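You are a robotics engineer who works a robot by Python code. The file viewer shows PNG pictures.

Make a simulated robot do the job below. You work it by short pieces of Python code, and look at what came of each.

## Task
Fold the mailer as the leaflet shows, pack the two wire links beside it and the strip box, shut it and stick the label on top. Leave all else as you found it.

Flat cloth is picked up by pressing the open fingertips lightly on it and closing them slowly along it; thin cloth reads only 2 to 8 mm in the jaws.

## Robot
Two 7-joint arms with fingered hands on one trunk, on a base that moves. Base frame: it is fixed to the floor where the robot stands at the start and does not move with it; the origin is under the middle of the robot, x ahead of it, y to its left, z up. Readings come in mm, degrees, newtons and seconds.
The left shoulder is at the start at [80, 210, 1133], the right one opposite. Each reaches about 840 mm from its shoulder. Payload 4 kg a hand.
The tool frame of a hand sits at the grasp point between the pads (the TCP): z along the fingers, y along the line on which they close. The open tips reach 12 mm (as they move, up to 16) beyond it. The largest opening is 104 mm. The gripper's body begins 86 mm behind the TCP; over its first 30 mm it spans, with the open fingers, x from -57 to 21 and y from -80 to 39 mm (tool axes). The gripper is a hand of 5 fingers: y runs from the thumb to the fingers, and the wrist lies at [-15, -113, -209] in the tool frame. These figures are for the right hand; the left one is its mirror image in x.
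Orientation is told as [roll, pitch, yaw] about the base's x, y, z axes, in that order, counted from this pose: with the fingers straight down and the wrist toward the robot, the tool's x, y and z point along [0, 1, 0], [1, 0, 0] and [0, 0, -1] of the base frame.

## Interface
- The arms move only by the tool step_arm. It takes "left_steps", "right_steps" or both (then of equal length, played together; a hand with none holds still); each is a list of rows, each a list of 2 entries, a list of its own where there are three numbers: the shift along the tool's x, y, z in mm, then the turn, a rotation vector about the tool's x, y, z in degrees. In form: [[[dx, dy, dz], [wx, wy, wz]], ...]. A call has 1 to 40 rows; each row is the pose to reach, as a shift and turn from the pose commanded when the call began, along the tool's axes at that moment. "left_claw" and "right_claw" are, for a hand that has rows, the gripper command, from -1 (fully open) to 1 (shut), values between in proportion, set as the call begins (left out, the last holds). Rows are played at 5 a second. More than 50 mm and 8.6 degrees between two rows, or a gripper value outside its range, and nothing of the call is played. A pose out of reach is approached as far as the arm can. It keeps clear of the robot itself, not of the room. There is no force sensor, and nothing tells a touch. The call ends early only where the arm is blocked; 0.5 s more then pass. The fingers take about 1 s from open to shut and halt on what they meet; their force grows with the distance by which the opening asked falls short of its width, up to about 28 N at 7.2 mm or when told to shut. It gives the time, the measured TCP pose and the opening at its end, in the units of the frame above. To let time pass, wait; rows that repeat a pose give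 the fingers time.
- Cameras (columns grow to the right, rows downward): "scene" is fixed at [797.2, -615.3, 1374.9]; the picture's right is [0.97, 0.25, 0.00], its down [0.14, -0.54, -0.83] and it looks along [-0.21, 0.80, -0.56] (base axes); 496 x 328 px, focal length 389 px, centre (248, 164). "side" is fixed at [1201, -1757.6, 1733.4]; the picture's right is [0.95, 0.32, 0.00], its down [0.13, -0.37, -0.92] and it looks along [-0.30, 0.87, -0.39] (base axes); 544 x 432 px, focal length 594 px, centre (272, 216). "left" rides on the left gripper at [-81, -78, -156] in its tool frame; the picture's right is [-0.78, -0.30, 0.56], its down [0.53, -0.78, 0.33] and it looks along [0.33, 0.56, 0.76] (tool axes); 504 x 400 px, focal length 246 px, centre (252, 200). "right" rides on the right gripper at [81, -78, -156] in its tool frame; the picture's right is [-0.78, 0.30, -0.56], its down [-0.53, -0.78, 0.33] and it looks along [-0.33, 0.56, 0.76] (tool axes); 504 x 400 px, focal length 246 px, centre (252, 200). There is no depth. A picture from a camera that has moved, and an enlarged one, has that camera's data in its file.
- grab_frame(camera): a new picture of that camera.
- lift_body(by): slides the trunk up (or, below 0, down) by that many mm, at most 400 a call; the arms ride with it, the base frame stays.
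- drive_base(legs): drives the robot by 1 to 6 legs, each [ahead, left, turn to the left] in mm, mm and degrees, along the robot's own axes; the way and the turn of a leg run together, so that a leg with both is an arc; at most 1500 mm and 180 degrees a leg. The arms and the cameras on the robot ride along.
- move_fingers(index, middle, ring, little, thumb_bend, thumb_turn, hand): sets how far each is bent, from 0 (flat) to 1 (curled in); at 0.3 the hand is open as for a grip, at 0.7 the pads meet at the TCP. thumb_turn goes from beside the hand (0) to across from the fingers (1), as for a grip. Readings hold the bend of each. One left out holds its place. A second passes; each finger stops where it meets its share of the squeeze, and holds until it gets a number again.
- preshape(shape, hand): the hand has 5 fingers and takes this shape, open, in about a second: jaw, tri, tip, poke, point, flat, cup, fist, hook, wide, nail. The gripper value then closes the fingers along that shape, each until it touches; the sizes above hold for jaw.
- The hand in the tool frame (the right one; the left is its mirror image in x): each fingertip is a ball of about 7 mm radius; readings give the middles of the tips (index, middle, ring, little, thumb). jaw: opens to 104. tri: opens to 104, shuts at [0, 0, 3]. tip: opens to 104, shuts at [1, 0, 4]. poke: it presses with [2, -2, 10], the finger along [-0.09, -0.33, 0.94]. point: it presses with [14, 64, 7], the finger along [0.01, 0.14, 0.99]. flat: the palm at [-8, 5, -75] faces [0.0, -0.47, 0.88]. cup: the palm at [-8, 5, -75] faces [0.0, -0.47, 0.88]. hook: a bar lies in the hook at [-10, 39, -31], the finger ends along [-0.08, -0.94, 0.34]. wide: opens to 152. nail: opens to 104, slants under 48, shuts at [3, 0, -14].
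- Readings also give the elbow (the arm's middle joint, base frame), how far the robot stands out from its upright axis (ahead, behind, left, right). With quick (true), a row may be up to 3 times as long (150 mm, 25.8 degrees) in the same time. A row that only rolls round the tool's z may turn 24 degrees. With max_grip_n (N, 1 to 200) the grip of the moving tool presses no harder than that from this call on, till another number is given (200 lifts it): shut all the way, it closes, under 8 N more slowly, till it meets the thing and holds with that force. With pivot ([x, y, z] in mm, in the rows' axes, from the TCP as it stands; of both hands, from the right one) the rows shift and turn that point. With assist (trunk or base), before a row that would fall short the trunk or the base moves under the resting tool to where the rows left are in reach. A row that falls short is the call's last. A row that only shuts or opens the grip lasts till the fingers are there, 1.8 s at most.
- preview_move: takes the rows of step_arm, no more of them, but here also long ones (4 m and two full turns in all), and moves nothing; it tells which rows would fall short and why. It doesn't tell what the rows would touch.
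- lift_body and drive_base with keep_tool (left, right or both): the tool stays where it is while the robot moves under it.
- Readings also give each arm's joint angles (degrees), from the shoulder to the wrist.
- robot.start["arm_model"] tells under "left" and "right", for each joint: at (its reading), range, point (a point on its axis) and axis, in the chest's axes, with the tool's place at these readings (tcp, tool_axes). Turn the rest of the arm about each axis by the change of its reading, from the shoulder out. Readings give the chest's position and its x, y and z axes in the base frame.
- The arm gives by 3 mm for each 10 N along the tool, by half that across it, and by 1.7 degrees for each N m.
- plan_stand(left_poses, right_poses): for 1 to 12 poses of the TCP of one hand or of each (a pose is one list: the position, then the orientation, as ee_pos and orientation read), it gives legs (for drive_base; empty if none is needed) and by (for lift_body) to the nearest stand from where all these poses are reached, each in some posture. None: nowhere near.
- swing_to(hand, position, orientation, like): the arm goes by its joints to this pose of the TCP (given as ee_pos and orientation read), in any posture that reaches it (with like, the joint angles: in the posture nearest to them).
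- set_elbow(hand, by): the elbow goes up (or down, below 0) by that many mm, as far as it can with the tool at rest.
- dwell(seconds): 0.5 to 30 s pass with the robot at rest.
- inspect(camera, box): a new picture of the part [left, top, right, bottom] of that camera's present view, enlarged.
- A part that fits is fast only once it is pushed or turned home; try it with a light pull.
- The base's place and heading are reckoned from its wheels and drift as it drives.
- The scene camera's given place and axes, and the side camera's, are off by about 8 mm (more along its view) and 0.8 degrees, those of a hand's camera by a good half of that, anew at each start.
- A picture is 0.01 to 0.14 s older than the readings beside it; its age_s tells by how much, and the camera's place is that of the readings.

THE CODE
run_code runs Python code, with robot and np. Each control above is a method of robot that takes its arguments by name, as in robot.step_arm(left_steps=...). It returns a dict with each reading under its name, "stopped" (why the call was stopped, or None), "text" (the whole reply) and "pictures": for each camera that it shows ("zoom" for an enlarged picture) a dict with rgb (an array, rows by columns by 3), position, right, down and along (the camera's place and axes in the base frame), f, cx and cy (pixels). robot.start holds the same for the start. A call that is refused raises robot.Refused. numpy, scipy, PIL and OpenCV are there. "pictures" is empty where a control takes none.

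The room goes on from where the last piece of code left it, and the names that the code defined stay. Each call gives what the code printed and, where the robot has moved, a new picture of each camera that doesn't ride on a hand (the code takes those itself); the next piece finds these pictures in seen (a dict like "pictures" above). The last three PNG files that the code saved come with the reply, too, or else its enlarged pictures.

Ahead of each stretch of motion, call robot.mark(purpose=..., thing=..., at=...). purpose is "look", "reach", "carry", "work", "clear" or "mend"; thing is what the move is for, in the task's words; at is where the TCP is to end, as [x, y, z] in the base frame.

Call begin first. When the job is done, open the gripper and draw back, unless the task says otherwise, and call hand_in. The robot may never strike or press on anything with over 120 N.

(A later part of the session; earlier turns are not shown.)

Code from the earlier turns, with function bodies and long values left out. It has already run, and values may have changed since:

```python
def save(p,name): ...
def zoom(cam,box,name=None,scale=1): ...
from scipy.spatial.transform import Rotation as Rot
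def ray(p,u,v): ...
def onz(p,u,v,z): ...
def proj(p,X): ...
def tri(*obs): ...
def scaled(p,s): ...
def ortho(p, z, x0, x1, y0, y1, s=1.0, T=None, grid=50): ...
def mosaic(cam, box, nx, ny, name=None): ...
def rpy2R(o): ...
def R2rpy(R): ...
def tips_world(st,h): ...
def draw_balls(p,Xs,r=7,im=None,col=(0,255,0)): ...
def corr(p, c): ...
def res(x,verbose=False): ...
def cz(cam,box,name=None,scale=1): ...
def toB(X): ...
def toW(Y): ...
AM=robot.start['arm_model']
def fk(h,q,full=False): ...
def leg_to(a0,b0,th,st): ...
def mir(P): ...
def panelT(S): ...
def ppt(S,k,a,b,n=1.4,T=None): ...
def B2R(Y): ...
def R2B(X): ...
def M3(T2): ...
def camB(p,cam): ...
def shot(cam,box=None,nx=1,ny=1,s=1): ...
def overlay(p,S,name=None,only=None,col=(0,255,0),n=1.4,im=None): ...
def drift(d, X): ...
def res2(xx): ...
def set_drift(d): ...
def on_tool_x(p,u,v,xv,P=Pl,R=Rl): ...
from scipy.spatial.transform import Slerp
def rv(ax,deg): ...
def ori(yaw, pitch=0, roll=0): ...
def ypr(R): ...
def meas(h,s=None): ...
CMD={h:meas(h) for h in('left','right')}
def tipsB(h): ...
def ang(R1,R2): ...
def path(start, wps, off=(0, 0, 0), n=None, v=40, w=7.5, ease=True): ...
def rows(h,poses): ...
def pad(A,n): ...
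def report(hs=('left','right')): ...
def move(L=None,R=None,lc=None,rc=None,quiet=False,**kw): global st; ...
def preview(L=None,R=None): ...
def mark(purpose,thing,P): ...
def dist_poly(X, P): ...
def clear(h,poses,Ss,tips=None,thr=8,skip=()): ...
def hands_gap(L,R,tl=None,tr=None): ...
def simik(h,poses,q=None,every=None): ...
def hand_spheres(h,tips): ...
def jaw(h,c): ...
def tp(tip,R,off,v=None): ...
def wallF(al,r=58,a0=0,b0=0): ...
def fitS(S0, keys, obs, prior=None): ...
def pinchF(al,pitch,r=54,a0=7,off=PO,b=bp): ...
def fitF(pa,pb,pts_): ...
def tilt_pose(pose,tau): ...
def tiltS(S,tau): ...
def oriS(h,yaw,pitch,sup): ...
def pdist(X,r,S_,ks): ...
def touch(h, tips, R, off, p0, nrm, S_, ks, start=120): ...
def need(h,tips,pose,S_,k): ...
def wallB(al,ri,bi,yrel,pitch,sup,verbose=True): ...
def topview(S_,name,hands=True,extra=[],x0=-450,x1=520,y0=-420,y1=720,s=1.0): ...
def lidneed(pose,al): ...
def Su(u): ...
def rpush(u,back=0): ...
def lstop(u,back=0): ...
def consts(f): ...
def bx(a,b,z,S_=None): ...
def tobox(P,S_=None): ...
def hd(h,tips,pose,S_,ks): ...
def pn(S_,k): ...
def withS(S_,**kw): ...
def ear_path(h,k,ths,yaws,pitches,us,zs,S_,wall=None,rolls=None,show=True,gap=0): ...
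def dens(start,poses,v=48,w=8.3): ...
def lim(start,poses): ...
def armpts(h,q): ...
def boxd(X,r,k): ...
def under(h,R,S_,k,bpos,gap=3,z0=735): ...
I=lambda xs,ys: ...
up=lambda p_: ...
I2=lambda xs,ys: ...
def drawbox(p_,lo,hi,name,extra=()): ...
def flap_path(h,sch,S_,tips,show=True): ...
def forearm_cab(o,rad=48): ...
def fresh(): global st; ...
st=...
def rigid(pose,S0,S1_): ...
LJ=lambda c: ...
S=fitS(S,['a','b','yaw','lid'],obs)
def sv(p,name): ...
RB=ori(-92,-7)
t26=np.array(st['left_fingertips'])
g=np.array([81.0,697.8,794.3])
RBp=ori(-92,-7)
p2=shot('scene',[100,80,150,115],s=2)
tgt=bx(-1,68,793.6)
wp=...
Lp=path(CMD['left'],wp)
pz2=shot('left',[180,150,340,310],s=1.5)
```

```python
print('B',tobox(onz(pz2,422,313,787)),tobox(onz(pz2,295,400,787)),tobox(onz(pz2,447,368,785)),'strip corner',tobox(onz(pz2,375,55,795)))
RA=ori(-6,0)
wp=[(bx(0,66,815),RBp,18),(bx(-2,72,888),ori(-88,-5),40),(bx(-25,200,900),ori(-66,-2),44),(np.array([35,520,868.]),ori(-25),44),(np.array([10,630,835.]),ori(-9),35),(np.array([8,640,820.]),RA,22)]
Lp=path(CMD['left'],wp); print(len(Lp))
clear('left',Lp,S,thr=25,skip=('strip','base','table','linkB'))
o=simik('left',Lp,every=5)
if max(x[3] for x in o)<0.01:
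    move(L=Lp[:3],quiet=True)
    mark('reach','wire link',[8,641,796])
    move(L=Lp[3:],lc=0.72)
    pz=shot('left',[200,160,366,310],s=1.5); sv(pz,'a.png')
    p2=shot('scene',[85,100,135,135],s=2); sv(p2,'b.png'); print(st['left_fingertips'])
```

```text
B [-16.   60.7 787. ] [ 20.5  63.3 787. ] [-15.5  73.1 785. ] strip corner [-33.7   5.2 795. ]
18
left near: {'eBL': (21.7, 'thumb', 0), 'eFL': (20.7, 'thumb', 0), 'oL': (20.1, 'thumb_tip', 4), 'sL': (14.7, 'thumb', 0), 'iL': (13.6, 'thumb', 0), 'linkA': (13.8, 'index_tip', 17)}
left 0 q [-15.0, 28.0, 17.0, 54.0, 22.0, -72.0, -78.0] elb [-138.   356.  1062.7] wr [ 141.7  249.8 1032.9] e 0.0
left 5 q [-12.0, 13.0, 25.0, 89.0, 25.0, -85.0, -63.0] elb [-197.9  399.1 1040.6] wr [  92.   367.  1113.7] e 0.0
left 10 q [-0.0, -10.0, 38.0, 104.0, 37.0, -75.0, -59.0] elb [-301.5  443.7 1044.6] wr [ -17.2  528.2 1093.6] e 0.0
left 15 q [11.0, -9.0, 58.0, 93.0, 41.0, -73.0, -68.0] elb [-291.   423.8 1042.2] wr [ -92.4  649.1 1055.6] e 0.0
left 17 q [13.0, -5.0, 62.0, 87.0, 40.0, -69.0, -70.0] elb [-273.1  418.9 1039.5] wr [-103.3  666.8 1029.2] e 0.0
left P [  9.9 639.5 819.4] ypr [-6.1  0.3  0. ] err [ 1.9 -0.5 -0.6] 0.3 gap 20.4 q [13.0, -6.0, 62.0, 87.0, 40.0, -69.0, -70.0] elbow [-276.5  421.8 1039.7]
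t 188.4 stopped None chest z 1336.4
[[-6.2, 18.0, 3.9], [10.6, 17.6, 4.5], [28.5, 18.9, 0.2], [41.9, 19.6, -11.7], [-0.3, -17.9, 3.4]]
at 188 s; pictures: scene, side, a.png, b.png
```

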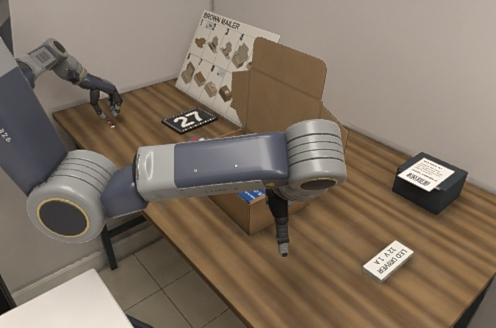

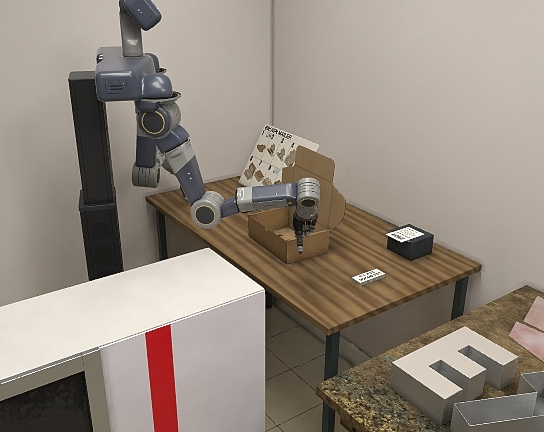

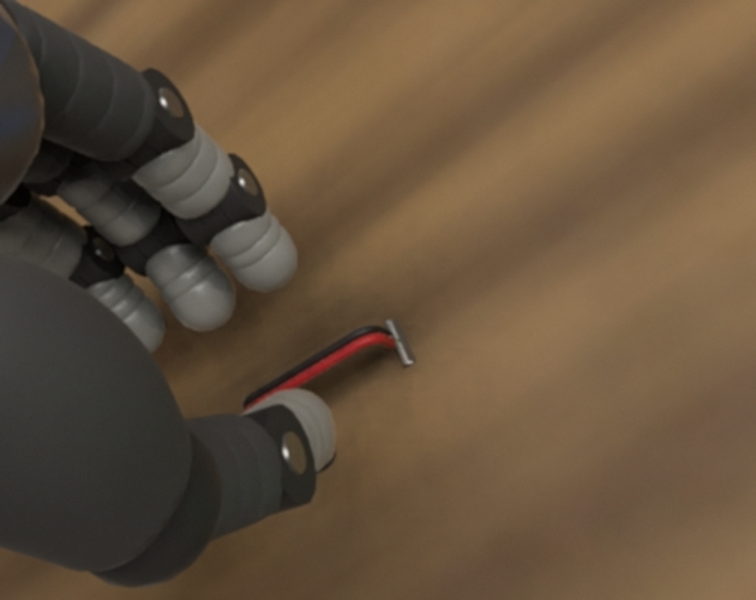

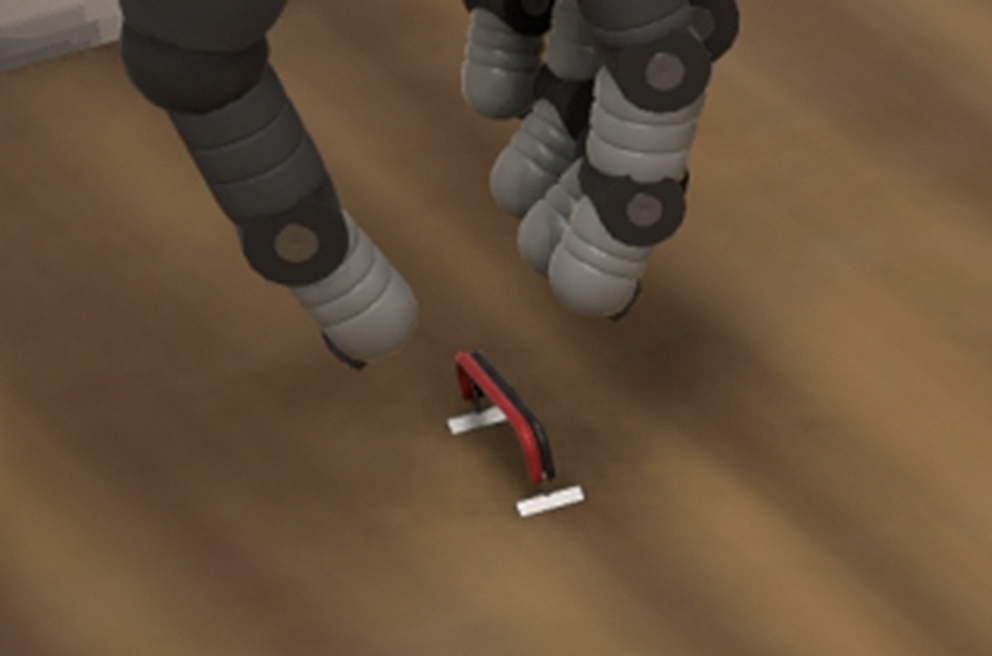

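```python
f0,e=tri((pz,400,342),(p2,550,500)); print('foot',f0,e)
c0,e=tri((pz,366,336),(p2,530,424)); print('bar corner',c0,e)
c1,e=tri((pz,255,403),(p2,470,358)); print('bar far corner',c1,e)
ti,e=tri((pz,262,256),(p2,592,275)); print('index',ti,e)
tt,e=tri((pz,299,425),(p2,372,315)); print('thumb',tt,e)
print(tipsB('left')[[0,4]])
```

```text
foot [  9.1 625.4 779.6] [0.4, 0.4]
bar corner [  8.9 627.1 793.3] [0.7, 0.7]
bar far corner [ 11.6 657.3 793. ] [0.4, 0.4]
index [ 26.6 631.6 814.1] [0.2, 0.2]
thumb [ -8.3 639.8 815. ] [0.1, 0.1]
[[ 27.2 631.4 815.6]
 [ -7.9 641.1 815.9]]
at 188 s; pictures: none, as the robot has not moved
```

```python
g=np.array([9.2,641.3,796.8])
move(L=[(g+[0,0,9],RA),(g,RA),(g,RA)])
move(L=[(g,RA)],lc=1,max_grip_n=5)
pz=shot('left',[200,160,366,310],s=1.5); sv(pz,'a.png')
p2=shot('scene',[85,100,135,135],s=2); sv(p2,'b.png'); print(st['left_fingertips'])
```

```text
left P [ 10.7 641.9 795.3] ypr [-6.2  0.3  0. ] err [ 1.5  0.6 -1.5] 0.4 gap 20.4 q [13.0, -4.0, 63.0, 82.0, 40.0, -66.0, -74.0] elbow [-267.5  418.8 1035.4]
t 189.5 stopped None chest z 1336.4
left P [ 10.6 641.8 795.5] ypr [-6.2  0.3  0. ] err [ 1.4  0.5 -1.3] 0.4 gap 0.7 q [13.0, -4.0, 63.0, 82.0, 40.0, -66.0, -74.0] elbow [-267.5  418.8 1035.4]
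t 190.8 stopped None chest z 1336.4
[[-6.5, 8.2, 2.9], [11.6, 6.1, 3.9], [27.6, 0.9, 1.6], [43.1, 4.3, -11.8], [0.1, -8.8, 3.3]]
at 191 s; pictures: scene, side, a.png, b.png
```

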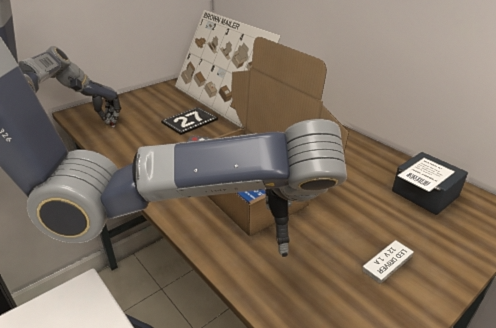

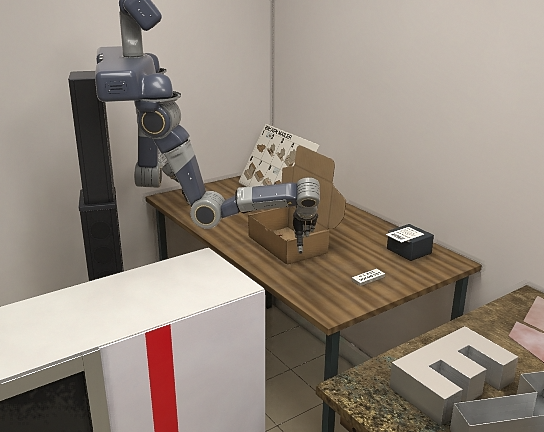

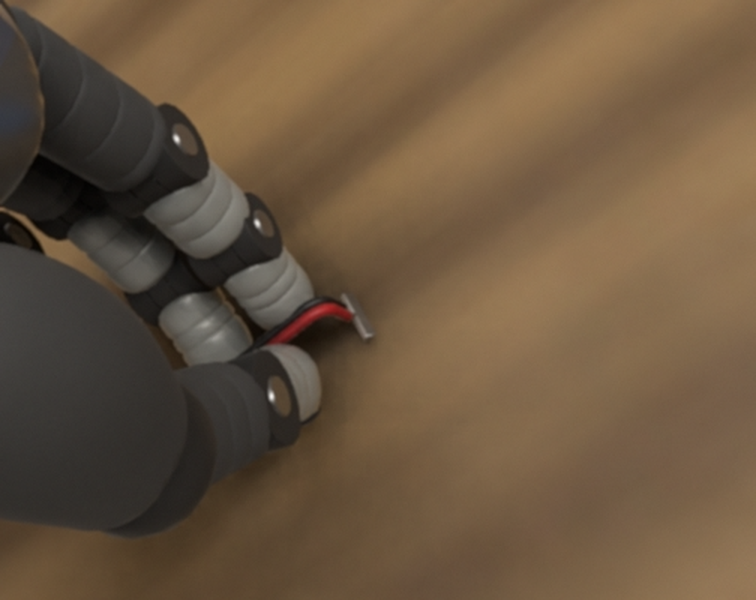

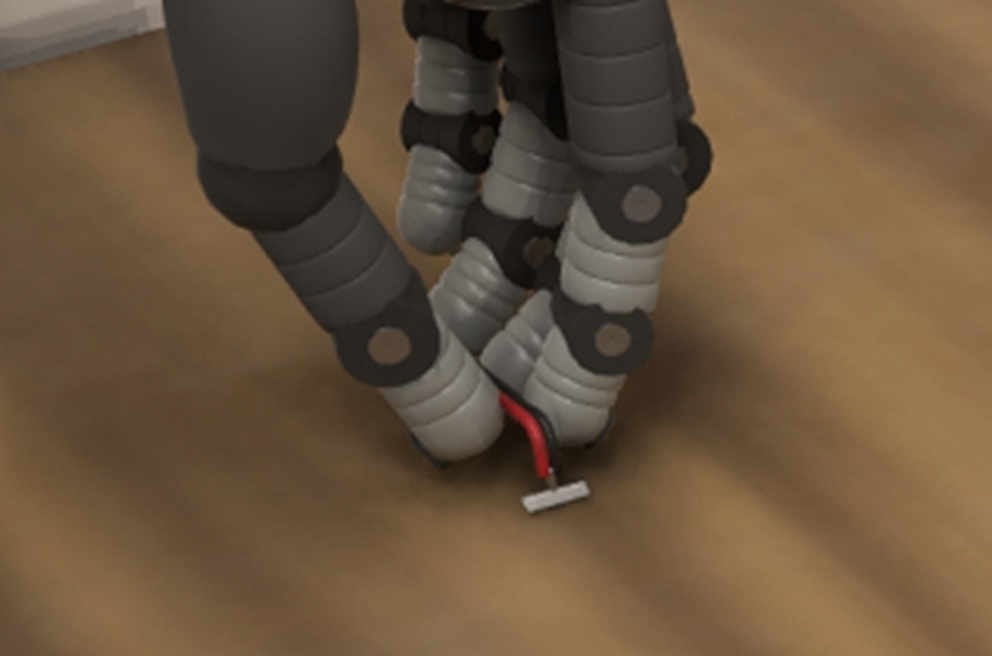

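```python
RAp=ori(-52)
tgt=bx(-4,34,798.6)
wp=[(g+[0,0,16],RA,9),(np.array([20,600,845.]),ori(-10),30),(np.array([75,400,892.]),ori(-28),42),(bx(-10,170,908),ori(-42),40),(bx(-4,50,898),ori(-51),32),(bx(-4,34,850),RAp,28),(bx(-4,34,810),RAp,22),(tgt,RAp,8)]
Lp=path(CMD['left'],wp); print(len(Lp))
clear('left',Lp,S,thr=25,skip=('strip','base','table','linkB','linkA'))
o=simik('left',Lp,every=8)
if max(x[3] for x in o)<0.01:
    mark('carry','wire link',tgt)
    move(L=Lp)
    pz=shot('left',[170,130,366,310],s=1.5); sv(pz,'a.png')
```

```text
21
left near: {}
left 0 q [13.0, -4.0, 63.0, 83.0, 39.0, -67.0, -73.0] elb [-266.8  417.6 1037.9] wr [-102.1  668.  1013.5] e 0.001
left 8 q [-3.0, -11.0, 25.0, 107.0, 24.0, -65.0, -33.0] elb [-306.7  453.5 1045.4] wr [ -11.7  454.9 1103.5] e 0.0
left 16 q [-21.0, 15.0, 8.0, 79.0, 11.0, -59.0, -23.0] elb [-192.8  391.9 1041.5] wr [  59.3  233.3 1082.4] e 0.0
left 20 q [-20.0, 15.0, 8.0, 65.0, 14.0, -45.0, -27.0] elb [-191.8  391.3 1041.7] wr [  59.7  230.1 1007.9] e 0.0
left P [117.8 131.5 800.8] ypr [-51.9   0.2  -0.2] err [0.  0.1 2.2] 0.3 gap 0.1 q [-19.0, 15.0, 6.0, 66.0, 14.0, -46.0, -26.0] elbow [-188.   396.1 1039.9]
t 196.2 stopped None chest z 1336.1
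at 196 s; pictures: scene, side, a.png
```

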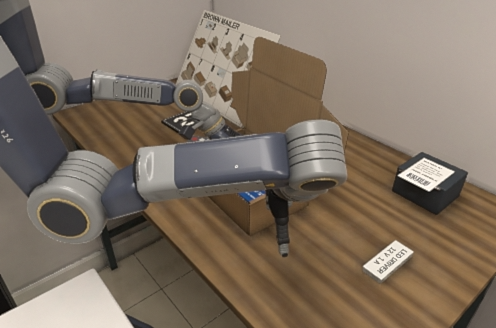

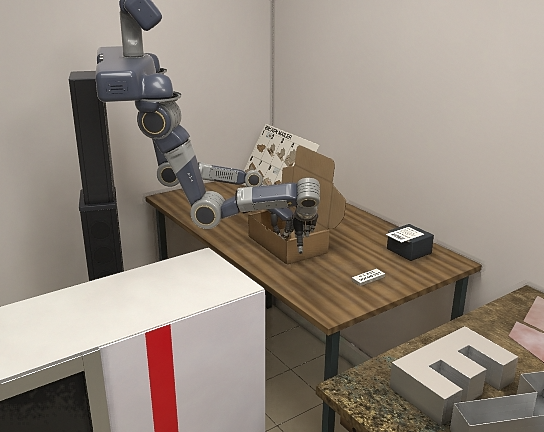

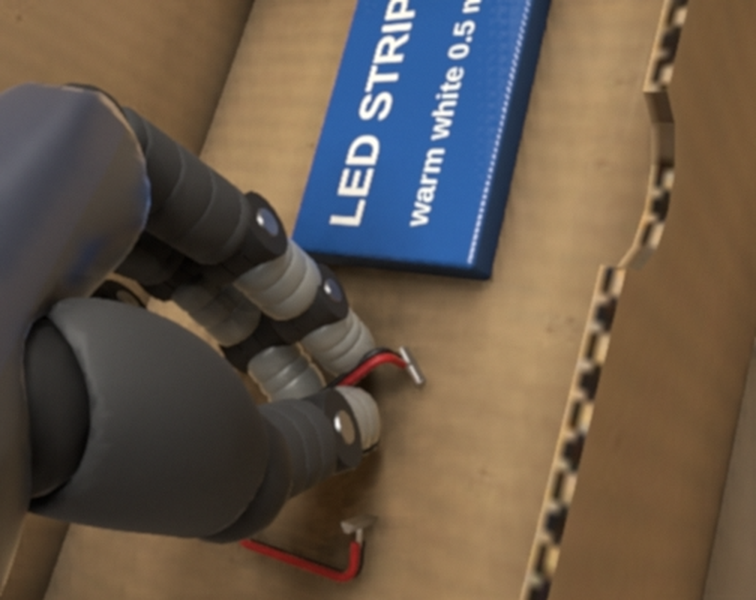

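```python
tg=tgt+[0,0,-2.3]
move(L=[(tg,RAp),(tg,RAp)],quiet=True)
mark('clear','wire link',tg+[0,0,25])
move(L=[(tg,RAp)],lc=0.75)
pz=shot('left',s=2); sv(pz,'a.png')
print('strip',tobox(onz(pz,*proj(pz,bx(-34,5,795)),795)))
```

```text
left P [119.4 131.3 797.1] ypr [-51.9   0.2  -0.2] err [ 1.7 -0.1  0.8] 0.3 gap 16.0 q [-19.0, 15.0, 6.0, 65.0, 14.0, -45.0, -26.0] elbow [-188.   396.1 1039.9]
t 198.1 stopped None chest z 1335.7
strip [-34.   5. 795.]
at 198 s; pictures: scene, side, a.png
```

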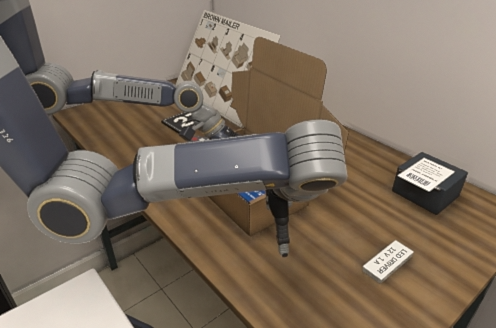

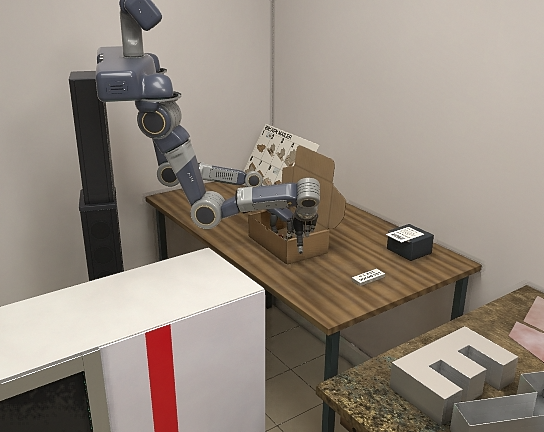

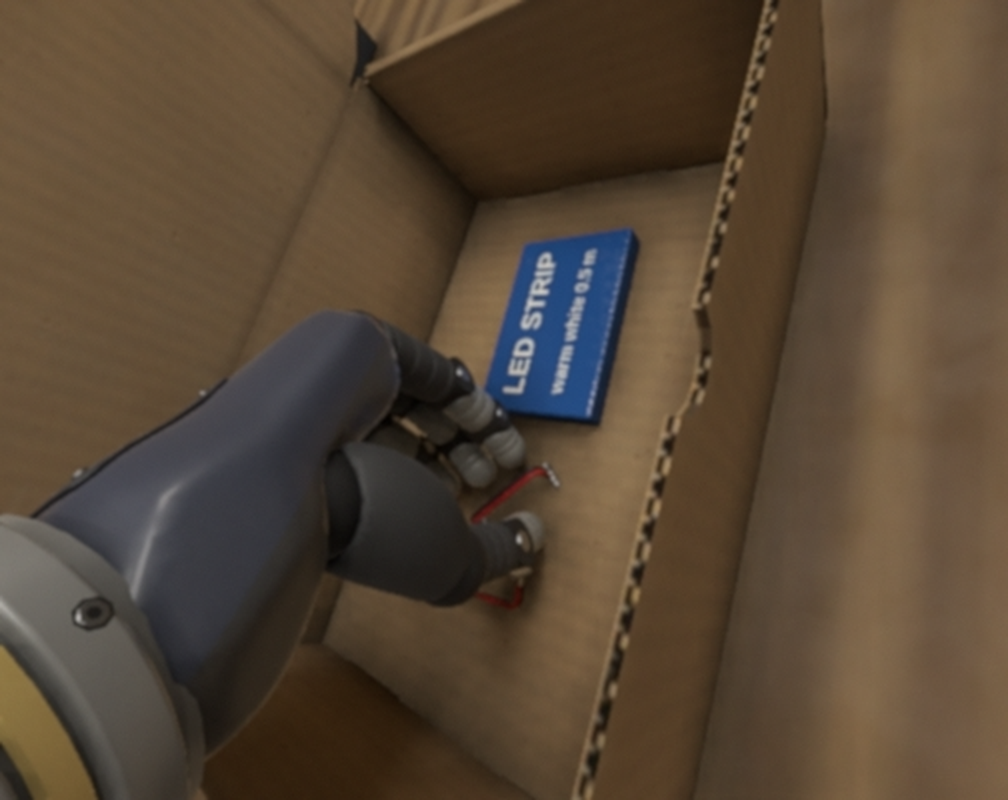

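```python
pd=shot('side',[230,130,360,270],s=2); ps=shot('scene',[190,20,370,250],s=2.2)
overlay(pd,S,'a.png'); overlay(ps,S,'b.png'); overlay(pz,S,'c.png')
print({k:st[k] for k in st if 'stands' in k or 'out' in k or 'robot' in k})
```

```text
{"left joints allow a turn about the tool's z of": [80.0, -120.0], 'robot x, y, heading': [181.9, -197.9, 34.4], 'stands out': [579.0, 270.0, 291.0, 431.0]}
at 198 s; pictures: a.png, b.png, c.png
```

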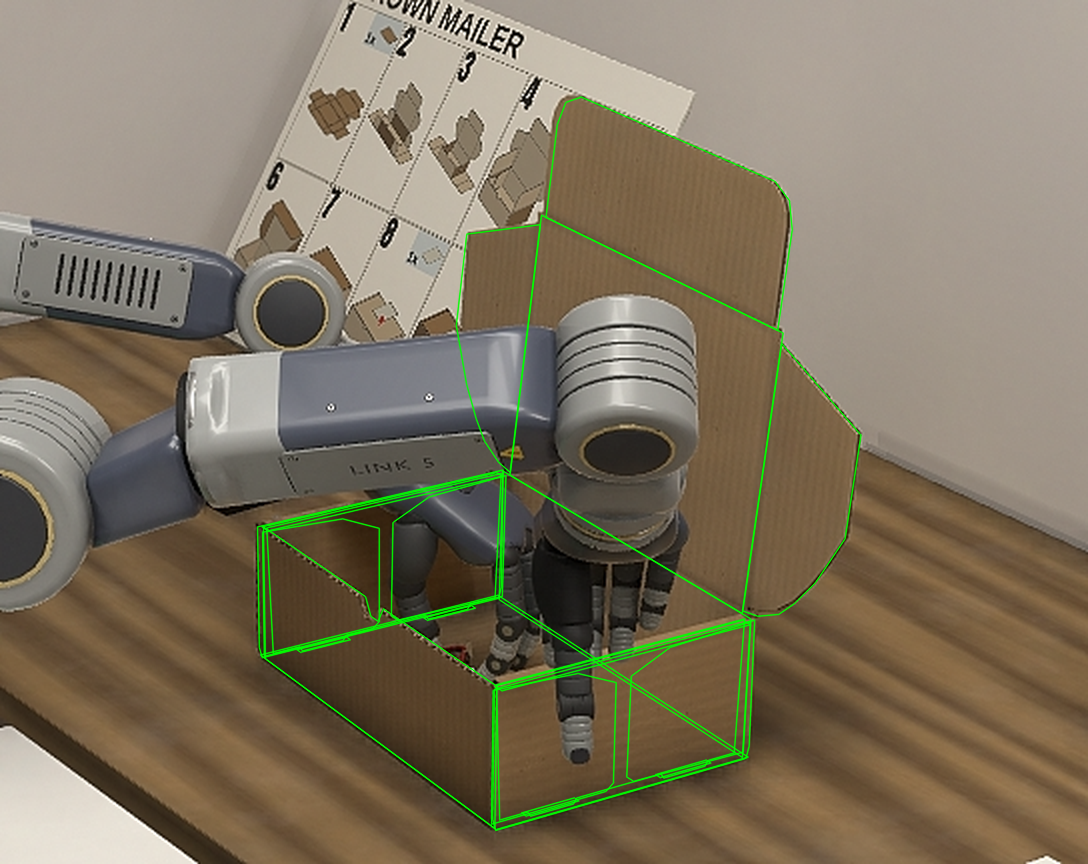

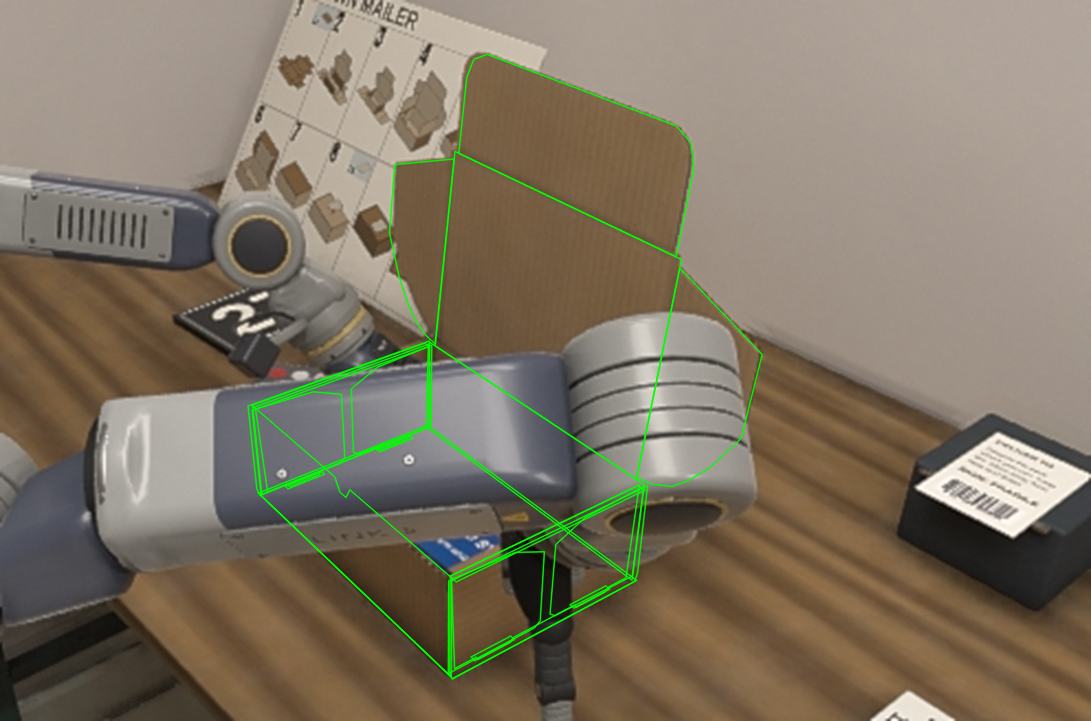

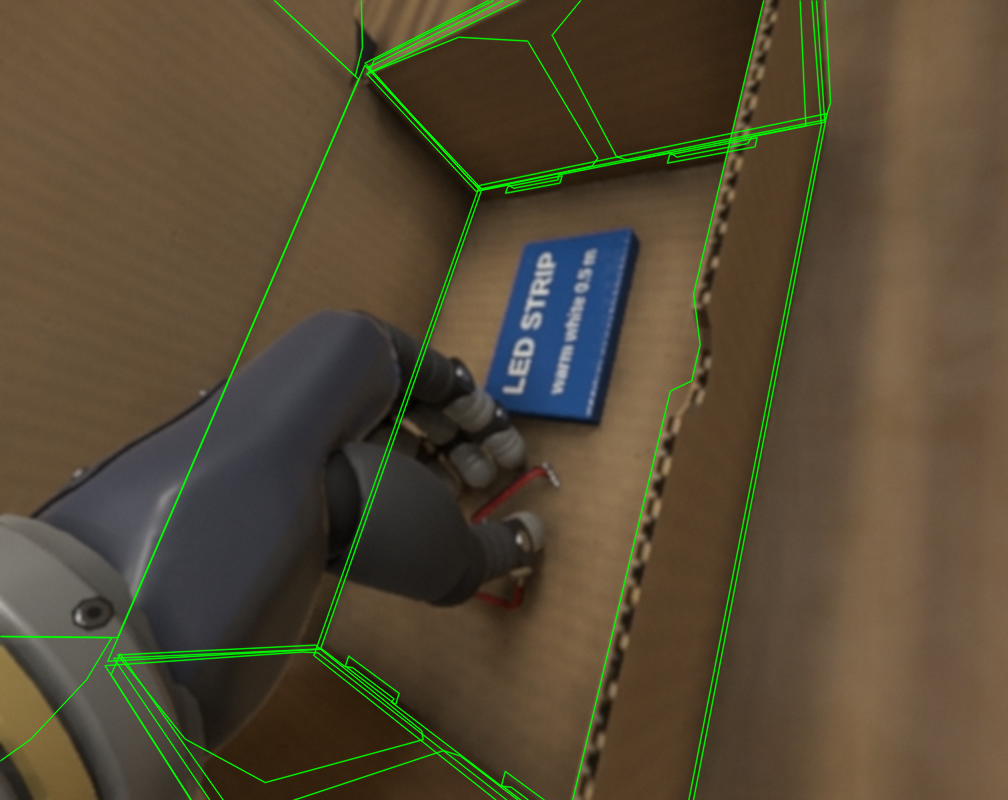

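```python
def frame(S_,k):
    R,t=panelT(S_)[k];return R[:,0],R[:,1],R[:,2]
def toolR(y,z):
    y=y/np.linalg.norm(y);z=z-y*(z@y);z/=np.linalg.norm(z);return np.c_[np.cross(y,z),y,z]
def wtips(h,gap):  # wide shape tips for a given opening
    g=gap/2+7.5
    t=np.array([[6,g,3.5],[-11,g-.3,4],[-28,g+.7,.3],[-43,g+2,-12],[0,-g-.5,3]],float)
    return t*([1,1,1] if h=='right' else [-1,1,1])
def tuck_pose(S_,gam,s=55,b=-88,mis=0,twist=0):
    ea,eb,en=frame(S_,'tuck');R=toolR(-en,np.cos(np.radians(gam))*eb-np.sin(np.radians(gam))*ea)
    R=rv(eb,twist)@R@rv([1,0,0],mis)
    return ppt(S_,'tuck',342+s,b,0)-R@np.array([0,0,3.]),R
def wing_pose(h,S_,x,y,rot,r=100,gam=0,gap=50):
    # thumb centre at (x outward, y forward) from the wing hinge; rot>0 turns the wrist to the front
    er,eb,en=frame(S_,'lid');sg=-1 if h=='right' else 1;xo=sg*eb
    c,s=np.cos(np.radians(rot)),np.sin(np.radians(rot));z0=-c*xo-s*en;y0=-c*en+s*xo
    R=toolR(y0,np.cos(np.radians(gam))*z0-np.sin(np.radians(gam))*er)
    X=ppt(S_,'lid',174.3+r,sg*122,0)+x*xo+y*en
    return X-R@wtips(h,gap)[4],R
def wxy(u,phi,rr=9.4):
    c,s=np.cos(np.radians(phi)),np.sin(np.radians(phi));return u*c+rr*s,u*s-rr*c
def ikq(h,poses,d=(0,0,0),q=None):
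    import io,contextlib
    with contextlib.redirect_stdout(io.StringIO()):
        o=simik(h,[(P-np.array(d,float),R) for P,R in poses],q=q)
    return [(x[0],x[1]+d,x[2]+d,x[3]) for x in o]
def show(h,keys,d,start=None):
    cur=start or (CMD[h][0]+np.array(d),CMD[h][1]);q=None
    for nm,ps_ in keys:
        pp=path(cur,ps_);o=ikq(h,pp,d,q);q=o[-1][0];cur=pp[-1]
        Q=np.array([x[0] for x in o]);rg=np.array(AM[h]['range']);m=np.minimum(Q-rg[:,0],rg[:,1]-Q).min(0)
        print(f'{h[0]} {nm:10s} n{len(pp):3d} q',np.round(q).astype(int).tolist(),'elb',np.round(o[-1][1]).tolist(),'wr',np.round(o[-1][2]).tolist(),'minmarg',int(m.min()),'j',m.argmin()+1,'e',round(max(x[3] for x in o),3))
for d in ((120,0,0),(120,0,-100)):
  for gam in (15,35):
    print('stand',d,'gam',gam)
    K=[('tuck0',[tuck_pose(withS(S,tuck=0),gam)]),('tuck108',[tuck_pose(withS(S,tuck=t),gam) for t in (30,60,85,108)]),
       ('wing0',[wing_pose('right',S,*wxy(64,0),10)]),('wing90',[wing_pose('right',S,*wxy(60,45),10),wing_pose('right',S,*wxy(56,90),10)]),('wing146',[wing_pose('right',S,-45,44,30)])]
    show('right',K,d)
```

```text
stand (120, 0, 0) gam 15
r tuck0      n 13 q [-2, 35, 25, 67, 60, -94, 5] elb [-109.0, -2.0, 1078.0] wr [109.0, -199.0, 1144.0] minmarg 9 j 6 e 0.0
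r tuck108    n 15 q [35, 42, -56, 23, 162, -115, -120] elb [-222.0, -32.0, 1046.0] wr [76.0, -41.0, 1011.0] minmarg 0 j 4 e 1.154
r wing0      n 15 q [23, 52, -71, 2, 162, -80, -33] elb [-103.0, -135.0, 1145.0] wr [93.0, -279.0, 968.0] minmarg 0 j 4 e 1.63
r wing90     n  3 q [57, 43, -93, 49, 157, -58, -29] elb [-231.0, -167.0, 1117.0] wr [27.0, -224.0, 974.0] minmarg 4 j 5 e 0.001
r wing146    n  3 q [78, 29, -105, 73, 152, -27, -34] elb [-298.0, -109.0, 1076.0] wr [-13.0, -116.0, 980.0] minmarg 8 j 5 e 0.0
stand (120, 0, 0) gam 35
r tuck0      n 11 q [-2, 37, 17, 76, 47, -95, 5] elb [-99.0, -10.0, 1085.0] wr [118.0, -174.0, 1213.0] minmarg 11 j 6 e 0.0
r tuck108    n 15 q [15, 35, -16, 14, 137, -115, -136] elb [-135.0, -55.0, 1078.0] wr [72.0, -171.0, 893.0] minmarg 0 j 6 e 0.046
r wing0      n 15 q [23, 52, -28, 2, 118, -81, -33] elb [-101.0, -122.0, 1135.0] wr [92.0, -282.0, 971.0] minmarg 0 j 4 e 0.035
r wing90     n  3 q [42, 26, -38, 49, 107, -72, -15] elb [-217.0, -70.0, 1058.0] wr [27.0, -224.0, 974.0] minmarg 24 j 4 e 0.001
r wing146    n  3 q [48, 3, -39, 73, 96, -49, -11] elb [-270.0, 31.0, 1035.0] wr [-14.0, -116.0, 980.0] minmarg 50 j 6 e 0.0
stand (120, 0, -100) gam 15
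r tuck0      n 13 q [-4, 43, 27, 76, 57, -101, 19] elb [-73.0, -6.0, 1003.0] wr [109.0, -199.0, 1144.0] minmarg 4 j 6 e 0.0
r tuck108    n 15 q [18, 40, -23, 30, 140, -115, -111] elb [-123.0, -80.0, 995.0] wr [138.0, -201.0, 906.0] minmarg 0 j 6 e 0.005
r wing0      n 15 q [37, 42, -35, 43, 111, -72, -4] elb [-165.0, -126.0, 1001.0] wr [89.0, -283.0, 966.0] minmarg 2 j 6 e 0.0
r wing90     n  3 q [49, 25, -41, 70, 101, -71, 6] elb [-232.0, -72.0, 957.0] wr [27.0, -224.0, 974.0] minmarg 41 j 6 e 0.0
r wing146    n  3 q [54, 3, -44, 92, 80, -51, 14] elb [-272.0, 32.0, 935.0] wr [-14.0, -116.0, 980.0] minmarg 50 j 6 e 0.0
stand (120, 0, -100) gam 35
r tuck0      n 11 q [-3, 48, 18, 80, 45, -106, 16] elb [-56.0, -20.0, 1022.0] wr [118.0, -174.0, 1213.0] minmarg 6 j 6 e 0.0
r tuck108    n 15 q [-9, 25, 38, 53, 114, -109, -107] elb [-144.0, 28.0, 958.0] wr [72.0, -171.0, 893.0] minmarg 6 j 6 e 0.0
r wing0      n 15 q [12, 40, 25, 43, 69, -88, -4] elb [-103.0, -52.0, 995.0] wr [89.0, -283.0, 966.0] minmarg 9 j 6 e 0.0
r wing90     n  3 q [4, 23, 27, 70, 75, -89, 5] elb [-166.0, 5.0, 952.0] wr [27.0, -224.0, 974.0] minmarg 23 j 6 e 0.0
r wing146    n  3 q [-12, 3, 25, 92, 77, -54, 13] elb [-263.0, 47.0, 935.0] wr [-13.0, -116.0, 980.0] minmarg 35 j 6 e 0.0
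at 198 s; pictures: none, as the robot has not moved
```

```python
for d in ((120,0,-50),(120,0,-100),(120,-30,-100)):
  for gam,t0,t1 in ((45,-10,15),(60,-15,20),(75,-20,25)):
    print('stand',d,'gam',gam)
    K=[('tuck0',[tuck_pose(withS(S,tuck=0),gam,twist=t0)]),('tuck108',[tuck_pose(withS(S,tuck=t),gam,twist=t0+(t1-t0)*t/108) for t in (30,60,85,108)]),
       ('wing0',[wing_pose('right',S,*wxy(64,0),10,gam=10)]),('wing146',[wing_pose('right',S,*wxy(60,45),10,gam=10),wing_pose('right',S,*wxy(56,90),10,gam=10),wing_pose('right',S,-45,44,30,gam=10)])]
    show('right',K,d)
print(robot.start['text'][:1500])
```

```text
stand (120, 0, -50) gam 45
r tuck0      n 10 q [-2, 39, 14, 87, 44, -96, 3] elb [-94.0, -11.0, 1039.0] wr [99.0, -151.0, 1223.0] minmarg 10 j 6 e 0.0
r tuck108    n 12 q [-7, 11, 27, 63, 121, -90, -107] elb [-217.0, 37.0, 988.0] wr [12.0, -145.0, 921.0] minmarg 23 j 6 e 0.0
r wing0      n 13 q [16, 41, 16, 38, 67, -84, -12] elb [-110.0, -65.0, 1046.0] wr [93.0, -282.0, 1003.0] minmarg 28 j 6 e 0.0
r wing146    n  5 q [-3, 3, 15, 90, 70, -54, 10] elb [-262.0, 44.0, 985.0] wr [-9.0, -115.0, 1017.0] minmarg 27 j 6 e 0.001
stand (120, 0, -50) gam 60
r tuck0      n  9 q [-3, 37, 8, 95, 34, -93, 1] elb [-100.0, -7.0, 1034.0] wr [85.0, -108.0, 1249.0] minmarg 12 j 6 e 0.0
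r tuck108    n 10 q [-3, -2, 13, 79, 130, -67, -115] elb [-286.0, 51.0, 986.0] wr [-30.0, -101.0, 940.0] minmarg 27 j 6 e 0.001
r wing0      n 13 q [18, 40, 12, 38, 70, -83, -12] elb [-114.0, -69.0, 1045.0] wr [93.0, -282.0, 1003.0] minmarg 32 j 6 e 0.0
r wing146    n  5 q [2, 3, 10, 90, 70, -54, 10] elb [-262.0, 43.0, 985.0] wr [-9.0, -115.0, 1017.0] minmarg 28 j 6 e 0.001
stand (120, 0, -50) gam 75
r tuck0      n  8 q [-6, 34, 2, 103, 21, -89, -1] elb [-111.0, 0.0, 1027.0] wr [69.0, -57.0, 1261.0] minmarg 13 j 6 e 0.0
r tuck108    n  9 q [1, -12, 1, 92, 137, -46, -129] elb [-333.0, 67.0, 996.0] wr [-58.0, -50.0, 963.0] minmarg 26 j 5 e 0.001
r wing0      n 13 q [16, 41, 16, 38, 67, -84, -12] elb [-109.0, -64.0, 1046.0] wr [93.0, -282.0, 1003.0] minmarg 31 j 6 e 0.0
r wing146    n  5 q [-3, 3, 15, 90, 70, -54, 10] elb [-262.0, 44.0, 985.0] wr [-9.0, -115.0, 1017.0] minmarg 27 j 6 e 0.001
stand (120, 0, -100) gam 45
r tuck0      n 10 q [-3, 45, 15, 88, 43, -101, 9] elb [-67.0, -17.0, 1011.0] wr [99.0, -151.0, 1223.0] minmarg 8 j 6 e 0.0
r tuck108    n 12 q [-11, 10, 30, 74, 120, -84, -99] elb [-223.0, 42.0, 937.0] wr [12.0, -145.0, 921.0] minmarg 17 j 6 e 0.0
r wing0      n 13 q [13, 41, 20, 49, 64, -88, -3] elb [-104.0, -56.0, 995.0] wr [93.0, -282.0, 1003.0] minmarg 27 j 6 e 0.0
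r wing146    n  5 q [-7, 5, 20, 97, 63, -58, 21] elb [-251.0, 43.0, 935.0] wr [-9.0, -115.0, 1017.0] minmarg 23 j 6 e 0.0
stand (120, 0, -100) gam 60
r tuck0      n  9 q [-3, 45, 9, 96, 33, -100, 5] elb [-70.0, -16.0, 1008.0] wr [85.0, -108.0, 1249.0] minmarg 11 j 6 e 0.0
r tuck108    n 10 q [-6, -3, 16, 89, 127, -61, -107] elb [-290.0, 51.0, 937.0] wr [-30.0, -101.0, 940.0] minmarg 20 j 6 e 0.001
r wing0      n 13 q [15, 40, 16, 49, 67, -86, -2] elb [-109.0, -60.0, 994.0] wr [93.0, -282.0, 1003.0] minmarg 28 j 6 e 0.0
r wing146    n  5 q [-2, 5, 15, 97, 63, -58, 21] elb [-252.0, 41.0, 935.0] wr [-9.0, -115.0, 1017.0] minmarg 24 j 6 e 0.0
stand (120, 0, -100) gam 75
r tuck0      n  9 q [-6, 43, 2, 103, 21, -97, 2] elb [-76.0, -9.0, 1002.0] wr [69.0, -57.0, 1261.0] minmarg 12 j 6 e 0.0
r tuck108    n  9 q [-2, -12, 4, 101, 131, -39, -119] elb [-336.0, 65.0, 946.0] wr [-58.0, -50.0, 963.0] minmarg 24 j 6 e 0.001
r wing0      n 13 q [13, 41, 20, 49, 64, -88, -3] elb [-104.0, -56.0, 995.0] wr [93.0, -282.0, 1003.0] minmarg 27 j 6 e 0.0
r wing146    n  5 q [-7, 5, 19, 97, 63, -58, 21] elb [-251.0, 43.0, 935.0] wr [-9.0, -115.0, 1017.0] minmarg 23 j 6 e 0.0
stand (120, -30, -100) gam 45
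r tuck0      n 10 q [-6, 43, 13, 91, 42, -99, 12] elb [-72.0, -36.0, 1004.0] wr [99.0, -151.0, 1223.0] minmarg 9 j 6 e 0.0
r tuck108    n 12 q [-13, 6, 25, 78, 124, -79, -103] elb [-243.0, 14.0, 936.0] wr [12.0, -145.0, 921.0] minmarg 19 j 6 e 0.0
r wing0      n 13 q [10, 36, 19, 56, 66, -85, 0] elb [-116.0, -67.0, 982.0] wr [93.0, -282.0, 1003.0] minmarg 29 j 6 e 0.0
r wing146    n  5 q [-9, 2, 16, 100, 61, -53, 24] elb [-267.0, 15.0, 935.0] wr [-9.0, -115.0, 1017.0] minmarg 26 j 6 e 0.0
stand (120, -30, -100) gam 60
r tuck0      n  9 q [-7, 43, 7, 98, 31, -98, 9] elb [-73.0, -35.0, 1004.0] wr [85.0, -108.0, 1249.0] minmarg 11 j 6 e 0.0
r tuck108    n 10 q [-6, -5, 11, 92, 130, -56, -112] elb [-304.0, 22.0, 939.0] wr [-30.0, -101.0, 940.0] minmarg 22 j 6 e 0.001
r wing0      n 13 q [11, 36, 15, 56, 68, -84, 1] elb [-120.0, -72.0, 981.0] wr [93.0, -282.0, 1003.0] minmarg 30 j 6 e 0.0
r wing146    n  5 q [-5, 2, 12, 100, 61, -53, 24] elb [-268.0, 14.0, 935.0] wr [-9.0, -115.0, 1017.0] minmarg 27 j 6 e 0.0
stand (120, -30, -100) gam 75
r tuck0      n  9 q [-9, 42, 0, 105, 18, -96, 6] elb [-77.0, -29.0, 999.0] wr [69.0, -57.0, 1261.0] minmarg 12 j 6 e 0.0
r tuck108    n  9 q [-7, -14, 2, 103, 138, -34, -128] elb [-348.0, 30.0, 949.0] wr [-58.0, -50.0, 963.0] minmarg 22 j 4 e 0.001
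r wing0      n 13 q [5, 37, 28, 56, 60, -88, -1] elb [-103.0, -55.0, 986.0] wr [93.0, -282.0, 1003.0] minmarg 27 j 6 e 0.001
r wing146    n  5 q [-20, 2, 27, 100, 61, -53, 24] elb [-266.0, 17.0, 935.0] wr [-9.0, -115.0, 1017.0] minmarg 23 j 6 e 0.001
clock: 0.0
left_ee_pos: [462.6, 212.7, 918.5]
left_orientation: [0.0, 0.1, -0.1]
left_finger_gap: 103.7
left_shape: jaw
left_bend: [0.3, 0.3, 0.3, 0.3, 0.3, 0.97]
left_fingertips: [[-6.3, 57.7, 2.7], [11.0, 58.8, 4.0], [27.8, 59.8, 0.1], [42.9, 57.4, -19.2], [0.0, -58.7, 2.8]]
left_joint angles: [2.9, 29.2, 1.3, 119.5, 2.1, -111.8, -2.8]
left_elbow: [209.6, 219.6, 862.9]
right_ee_pos: [394.8, -244.6, 901.8]
right_orientation: [0.0, 0.1, -0.1]
right_finger_gap: 104.0
right_shape: jaw
right_bend: [0.3, 0.3, 0.3, 0.3, 0.3, 0.97]
right_fingertips: [[5.3, 57.8, 3.2], [-11.4, 59.3, 4.3], [-27.5, 59.1, 0.4], [-43.7, 56.9, -19.1], [0.0, -58.9, 1.4]]
right_joint angles: [12.5, 18.0, 1.5, 132.0, 8.7, -113.5, -8.0]
right_elbow: [153.9, -223.5, 839.6]
trunk travel left (down, up): [-508.0, 332.0]
robot x, y, heading: [4.0, -2.0, 0.0]
stands out: [539.0, 270.0, 278.0, 307.0]
chest position: [2.1, 0.3, 1133.2]
chest axes: [[1.0, 0.0, -0.0021], [0.0, 1.0, 0.0001], [0.0021, -0.0001, 1.0]]
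at 198 s; pictures: none, as the robot has not moved
```

```python
GAM,TW0,TW1=55,-15,18
Pg,Rg=tuck_pose(withS(S,tuck=0),GAM,twist=TW0)
pre=(Pg-55*Rg[:,2]+np.array([-120.,0,0])+np.array([-5,0,0]),Rg)
print(Pg,pre[0],ypr(Rg))
Rp_=path(CMD['right'],[(np.array([40,-120,1040.]),Slerp([0,1],Rot.from_matrix([CMD['right'][1],Rg]))(0.55).as_matrix()),pre],v=42)
Lp_=path(CMD['left'],[(CMD['left'][0]+[0,0,30],CMD['left'][1])],n=3)
print(len(Rp_)); o=simik('right',Rp_); clear('right',Rp_,S,thr=40); hands_gap(pad(Lp_,len(Rp_)),Rp_)
# the ride of the right hand during the drive
clear('right',[(pre[0]+[x,0,0],Rg) for x in range(0,131,10)],S,tips=wtips('right',45),thr=40)
print(leg_to(-260,258,-20,st))
K=[('pin',[(bx(0,25,790),ori(-15))]),('out',[(bx(0,25,900),ori(-15))]),('wing0',[wing_pose('left',S,*wxy(64,0),10,gam=10)]),('wing146',[wing_pose('left',S,*wxy(60,45),10,gam=10),wing_pose('left',S,*wxy(56,90),10,gam=10),wing_pose('left',S,-45,44,30,gam=10)])]
show('left',K,(120,0,0),start=CMD['left'])
K=[('tuck0',[tuck_pose(withS(S,tuck=0),GAM,twist=TW0)]),('tuck108',[tuck_pose(withS(S,tuck=t),GAM,twist=TW0+(TW1-TW0)*t/108) for t in (30,60,85,108)]),
       ('wing0',[wing_pose('right',S,*wxy(64,0),15,gam=12)]),('wing146',[wing_pose('right',S,*wxy(60,45),10,gam=12),wing_pose('right',S,*wxy(56,90),10,gam=12),wing_pose('right',S,-45,44,30,gam=12)])]
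show('right',K,(120,0,0))
```

```text
[ 228.4    0.8 1092.8] [  95.2  -30.3 1137.4] [ 2.1  9.9 34.6]
9
right 0 q [22.0, 32.0, 2.0, 70.0, 40.0, -103.0, -83.0] elb [-273.6  -56.9 1070.4] wr [ -65.5 -258.5 1150.6] e 0.0
right 2 q [19.0, 35.0, 6.0, 72.0, 43.0, -104.0, -66.0] elb [-258.4  -58.6 1077.6] wr [ -61.8 -260.4 1182.7] e 0.0
right 4 q [15.0, 36.0, 10.0, 76.0, 45.0, -103.0, -48.0] elb [-244.9  -53.8 1082.6] wr [ -58.8 -249.5 1214.7] e 0.0
right 6 q [9.0, 37.0, 13.0, 84.0, 44.0, -100.0, -27.0] elb [-234.4  -38.5 1083.3] wr [ -54.6 -214.7 1247.7] e 0.0
right 8 q [0.0, 37.0, 13.0, 92.0, 40.0, -95.0, -4.0] elb [-224.8  -15.2 1083.1] wr [ -47.9 -154.1 1282.6] e 0.0
right near: {}
hands (192.7, 'cam', 'thumb_tip', 8)
right near: {'tuck': (23.1, 'middle_tip', 10)}
([117.9442610294793, 39.68483278511574, -0.35820350018401115], array([257.1, -98.8,   0. ]))
l pin        n  5 q [-38, 3, -6, 76, -32, -58, 62] elb [-114.0, 435.0, 1035.0] wr [16.0, 166.0, 999.0] minmarg 57 j 6 e 0.0
l out        n  3 q [-38, 5, -6, 96, -28, -76, 50] elb [-110.0, 429.0, 1035.0] wr [16.0, 166.0, 1109.0] minmarg 38 j 6 e 0.0
l wing0      n 12 q [-12, -5, 38, 83, 85, -52, -5] elb [-157.0, 444.0, 1038.0] wr [140.0, 477.0, 1003.0] minmarg 40 j 4 e 0.0
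l wing146    n  5 q [16, -23, -21, 98, 46, -1, 32] elb [-250.0, 449.0, 1068.0] wr [18.0, 324.0, 1017.0] minmarg 42 j 2 e 0.0
r tuck0      n  9 q [-3, 30, 10, 91, 40, -86, -5] elb [-129.0, 0.0, 1067.0] wr [85.0, -123.0, 1238.0] minmarg 12 j 6 e 0.0
r tuck108    n 10 q [-2, 5, 17, 62, 128, -81, -120] elb [-251.0, 41.0, 1035.0] wr [-17.0, -117.0, 932.0] minmarg 33 j 6 e 0.001
r wing0      n 13 q [19, 37, 10, 35, 72, -76, -18] elb [-127.0, -63.0, 1085.0] wr [79.0, -270.0, 1013.0] minmarg 33 j 4 e 0.0
r wing146    n  5 q [4, 3, 7, 81, 74, -51, 1] elb [-264.0, 42.0, 1035.0] wr [-7.0, -115.0, 1024.0] minmarg 32 j 6 e 0.0
at 198 s; pictures: none, as the robot has not moved
```

```python
mark('reach','tuck flap of the mailer',Pg)
ok=move(L=Lp_,R=Rp_,rc=0.4)
if ok:
    lg,W=leg_to(-260,258,-19.65,st); lg[2]=0.0
    st=robot.drive_base(legs=[lg],keep_tool='left')
    print(st['stopped'],st['robot x, y, heading'],W); 
    print('L drift',meas('left')[0]-CMD['left'][0])
    CMD['right']=meas('right'); CMD['left']=meas('left'); report()
    pl=shot('left',s=2); pr=shot('right',s=2); pd=shot('side',[230,100,360,270],s=2)
    overlay(pl,S,'a.png'); overlay(pr,S,'b.png'); overlay(pd,S,'c.png')
```

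```text
left P [118.6 132.  826.5] ypr [-51.9   0.2  -0.2] err [0.8 0.5 0.2] 0.3 gap 16.7 q [-19.0, 14.0, 6.0, 71.0, 13.0, -50.0, -24.0] elbow [-193.4  395.3 1041.2]
right P [  96.9  -29.1 1136.5] ypr [ 1.9  9.5 34.3] err [ 1.7  1.3 -0.9] 0.4 gap 45.5 q [0.0, 36.0, 12.0, 93.0, 40.0, -95.0, -3.0] elbow [-224.3  -14.9 1083.2]
t 200.5 stopped None chest z 1335.7
None [254.7, -97.8, 34.7] [257.1 -98.8   0. ]
L drift [ 0.8 -0.   0.5]
left P [118.6 131.5 826.8] ypr [-51.8   0.2  -0.4] err [0. 0. 0.] 0.0 gap 16.7 q [-28.0, -4.0, -2.0, 90.0, 2.0, -48.0, -4.0] elbow [-138.1  458.  1035.9]
right P [ 222.2  -32.2 1137.4] ypr [ 2.4  9.9 34.7] err [0. 0. 0.] 0.0 gap 45.5 q [1.0, 36.0, 13.0, 92.0, 40.0, -95.0, -4.0] elbow [ -99.7  -16.5 1084.6]
t 203.9 stopped None chest z 1336.2
at 204 s; pictures: scene, side, a.png, b.png, c.png
```

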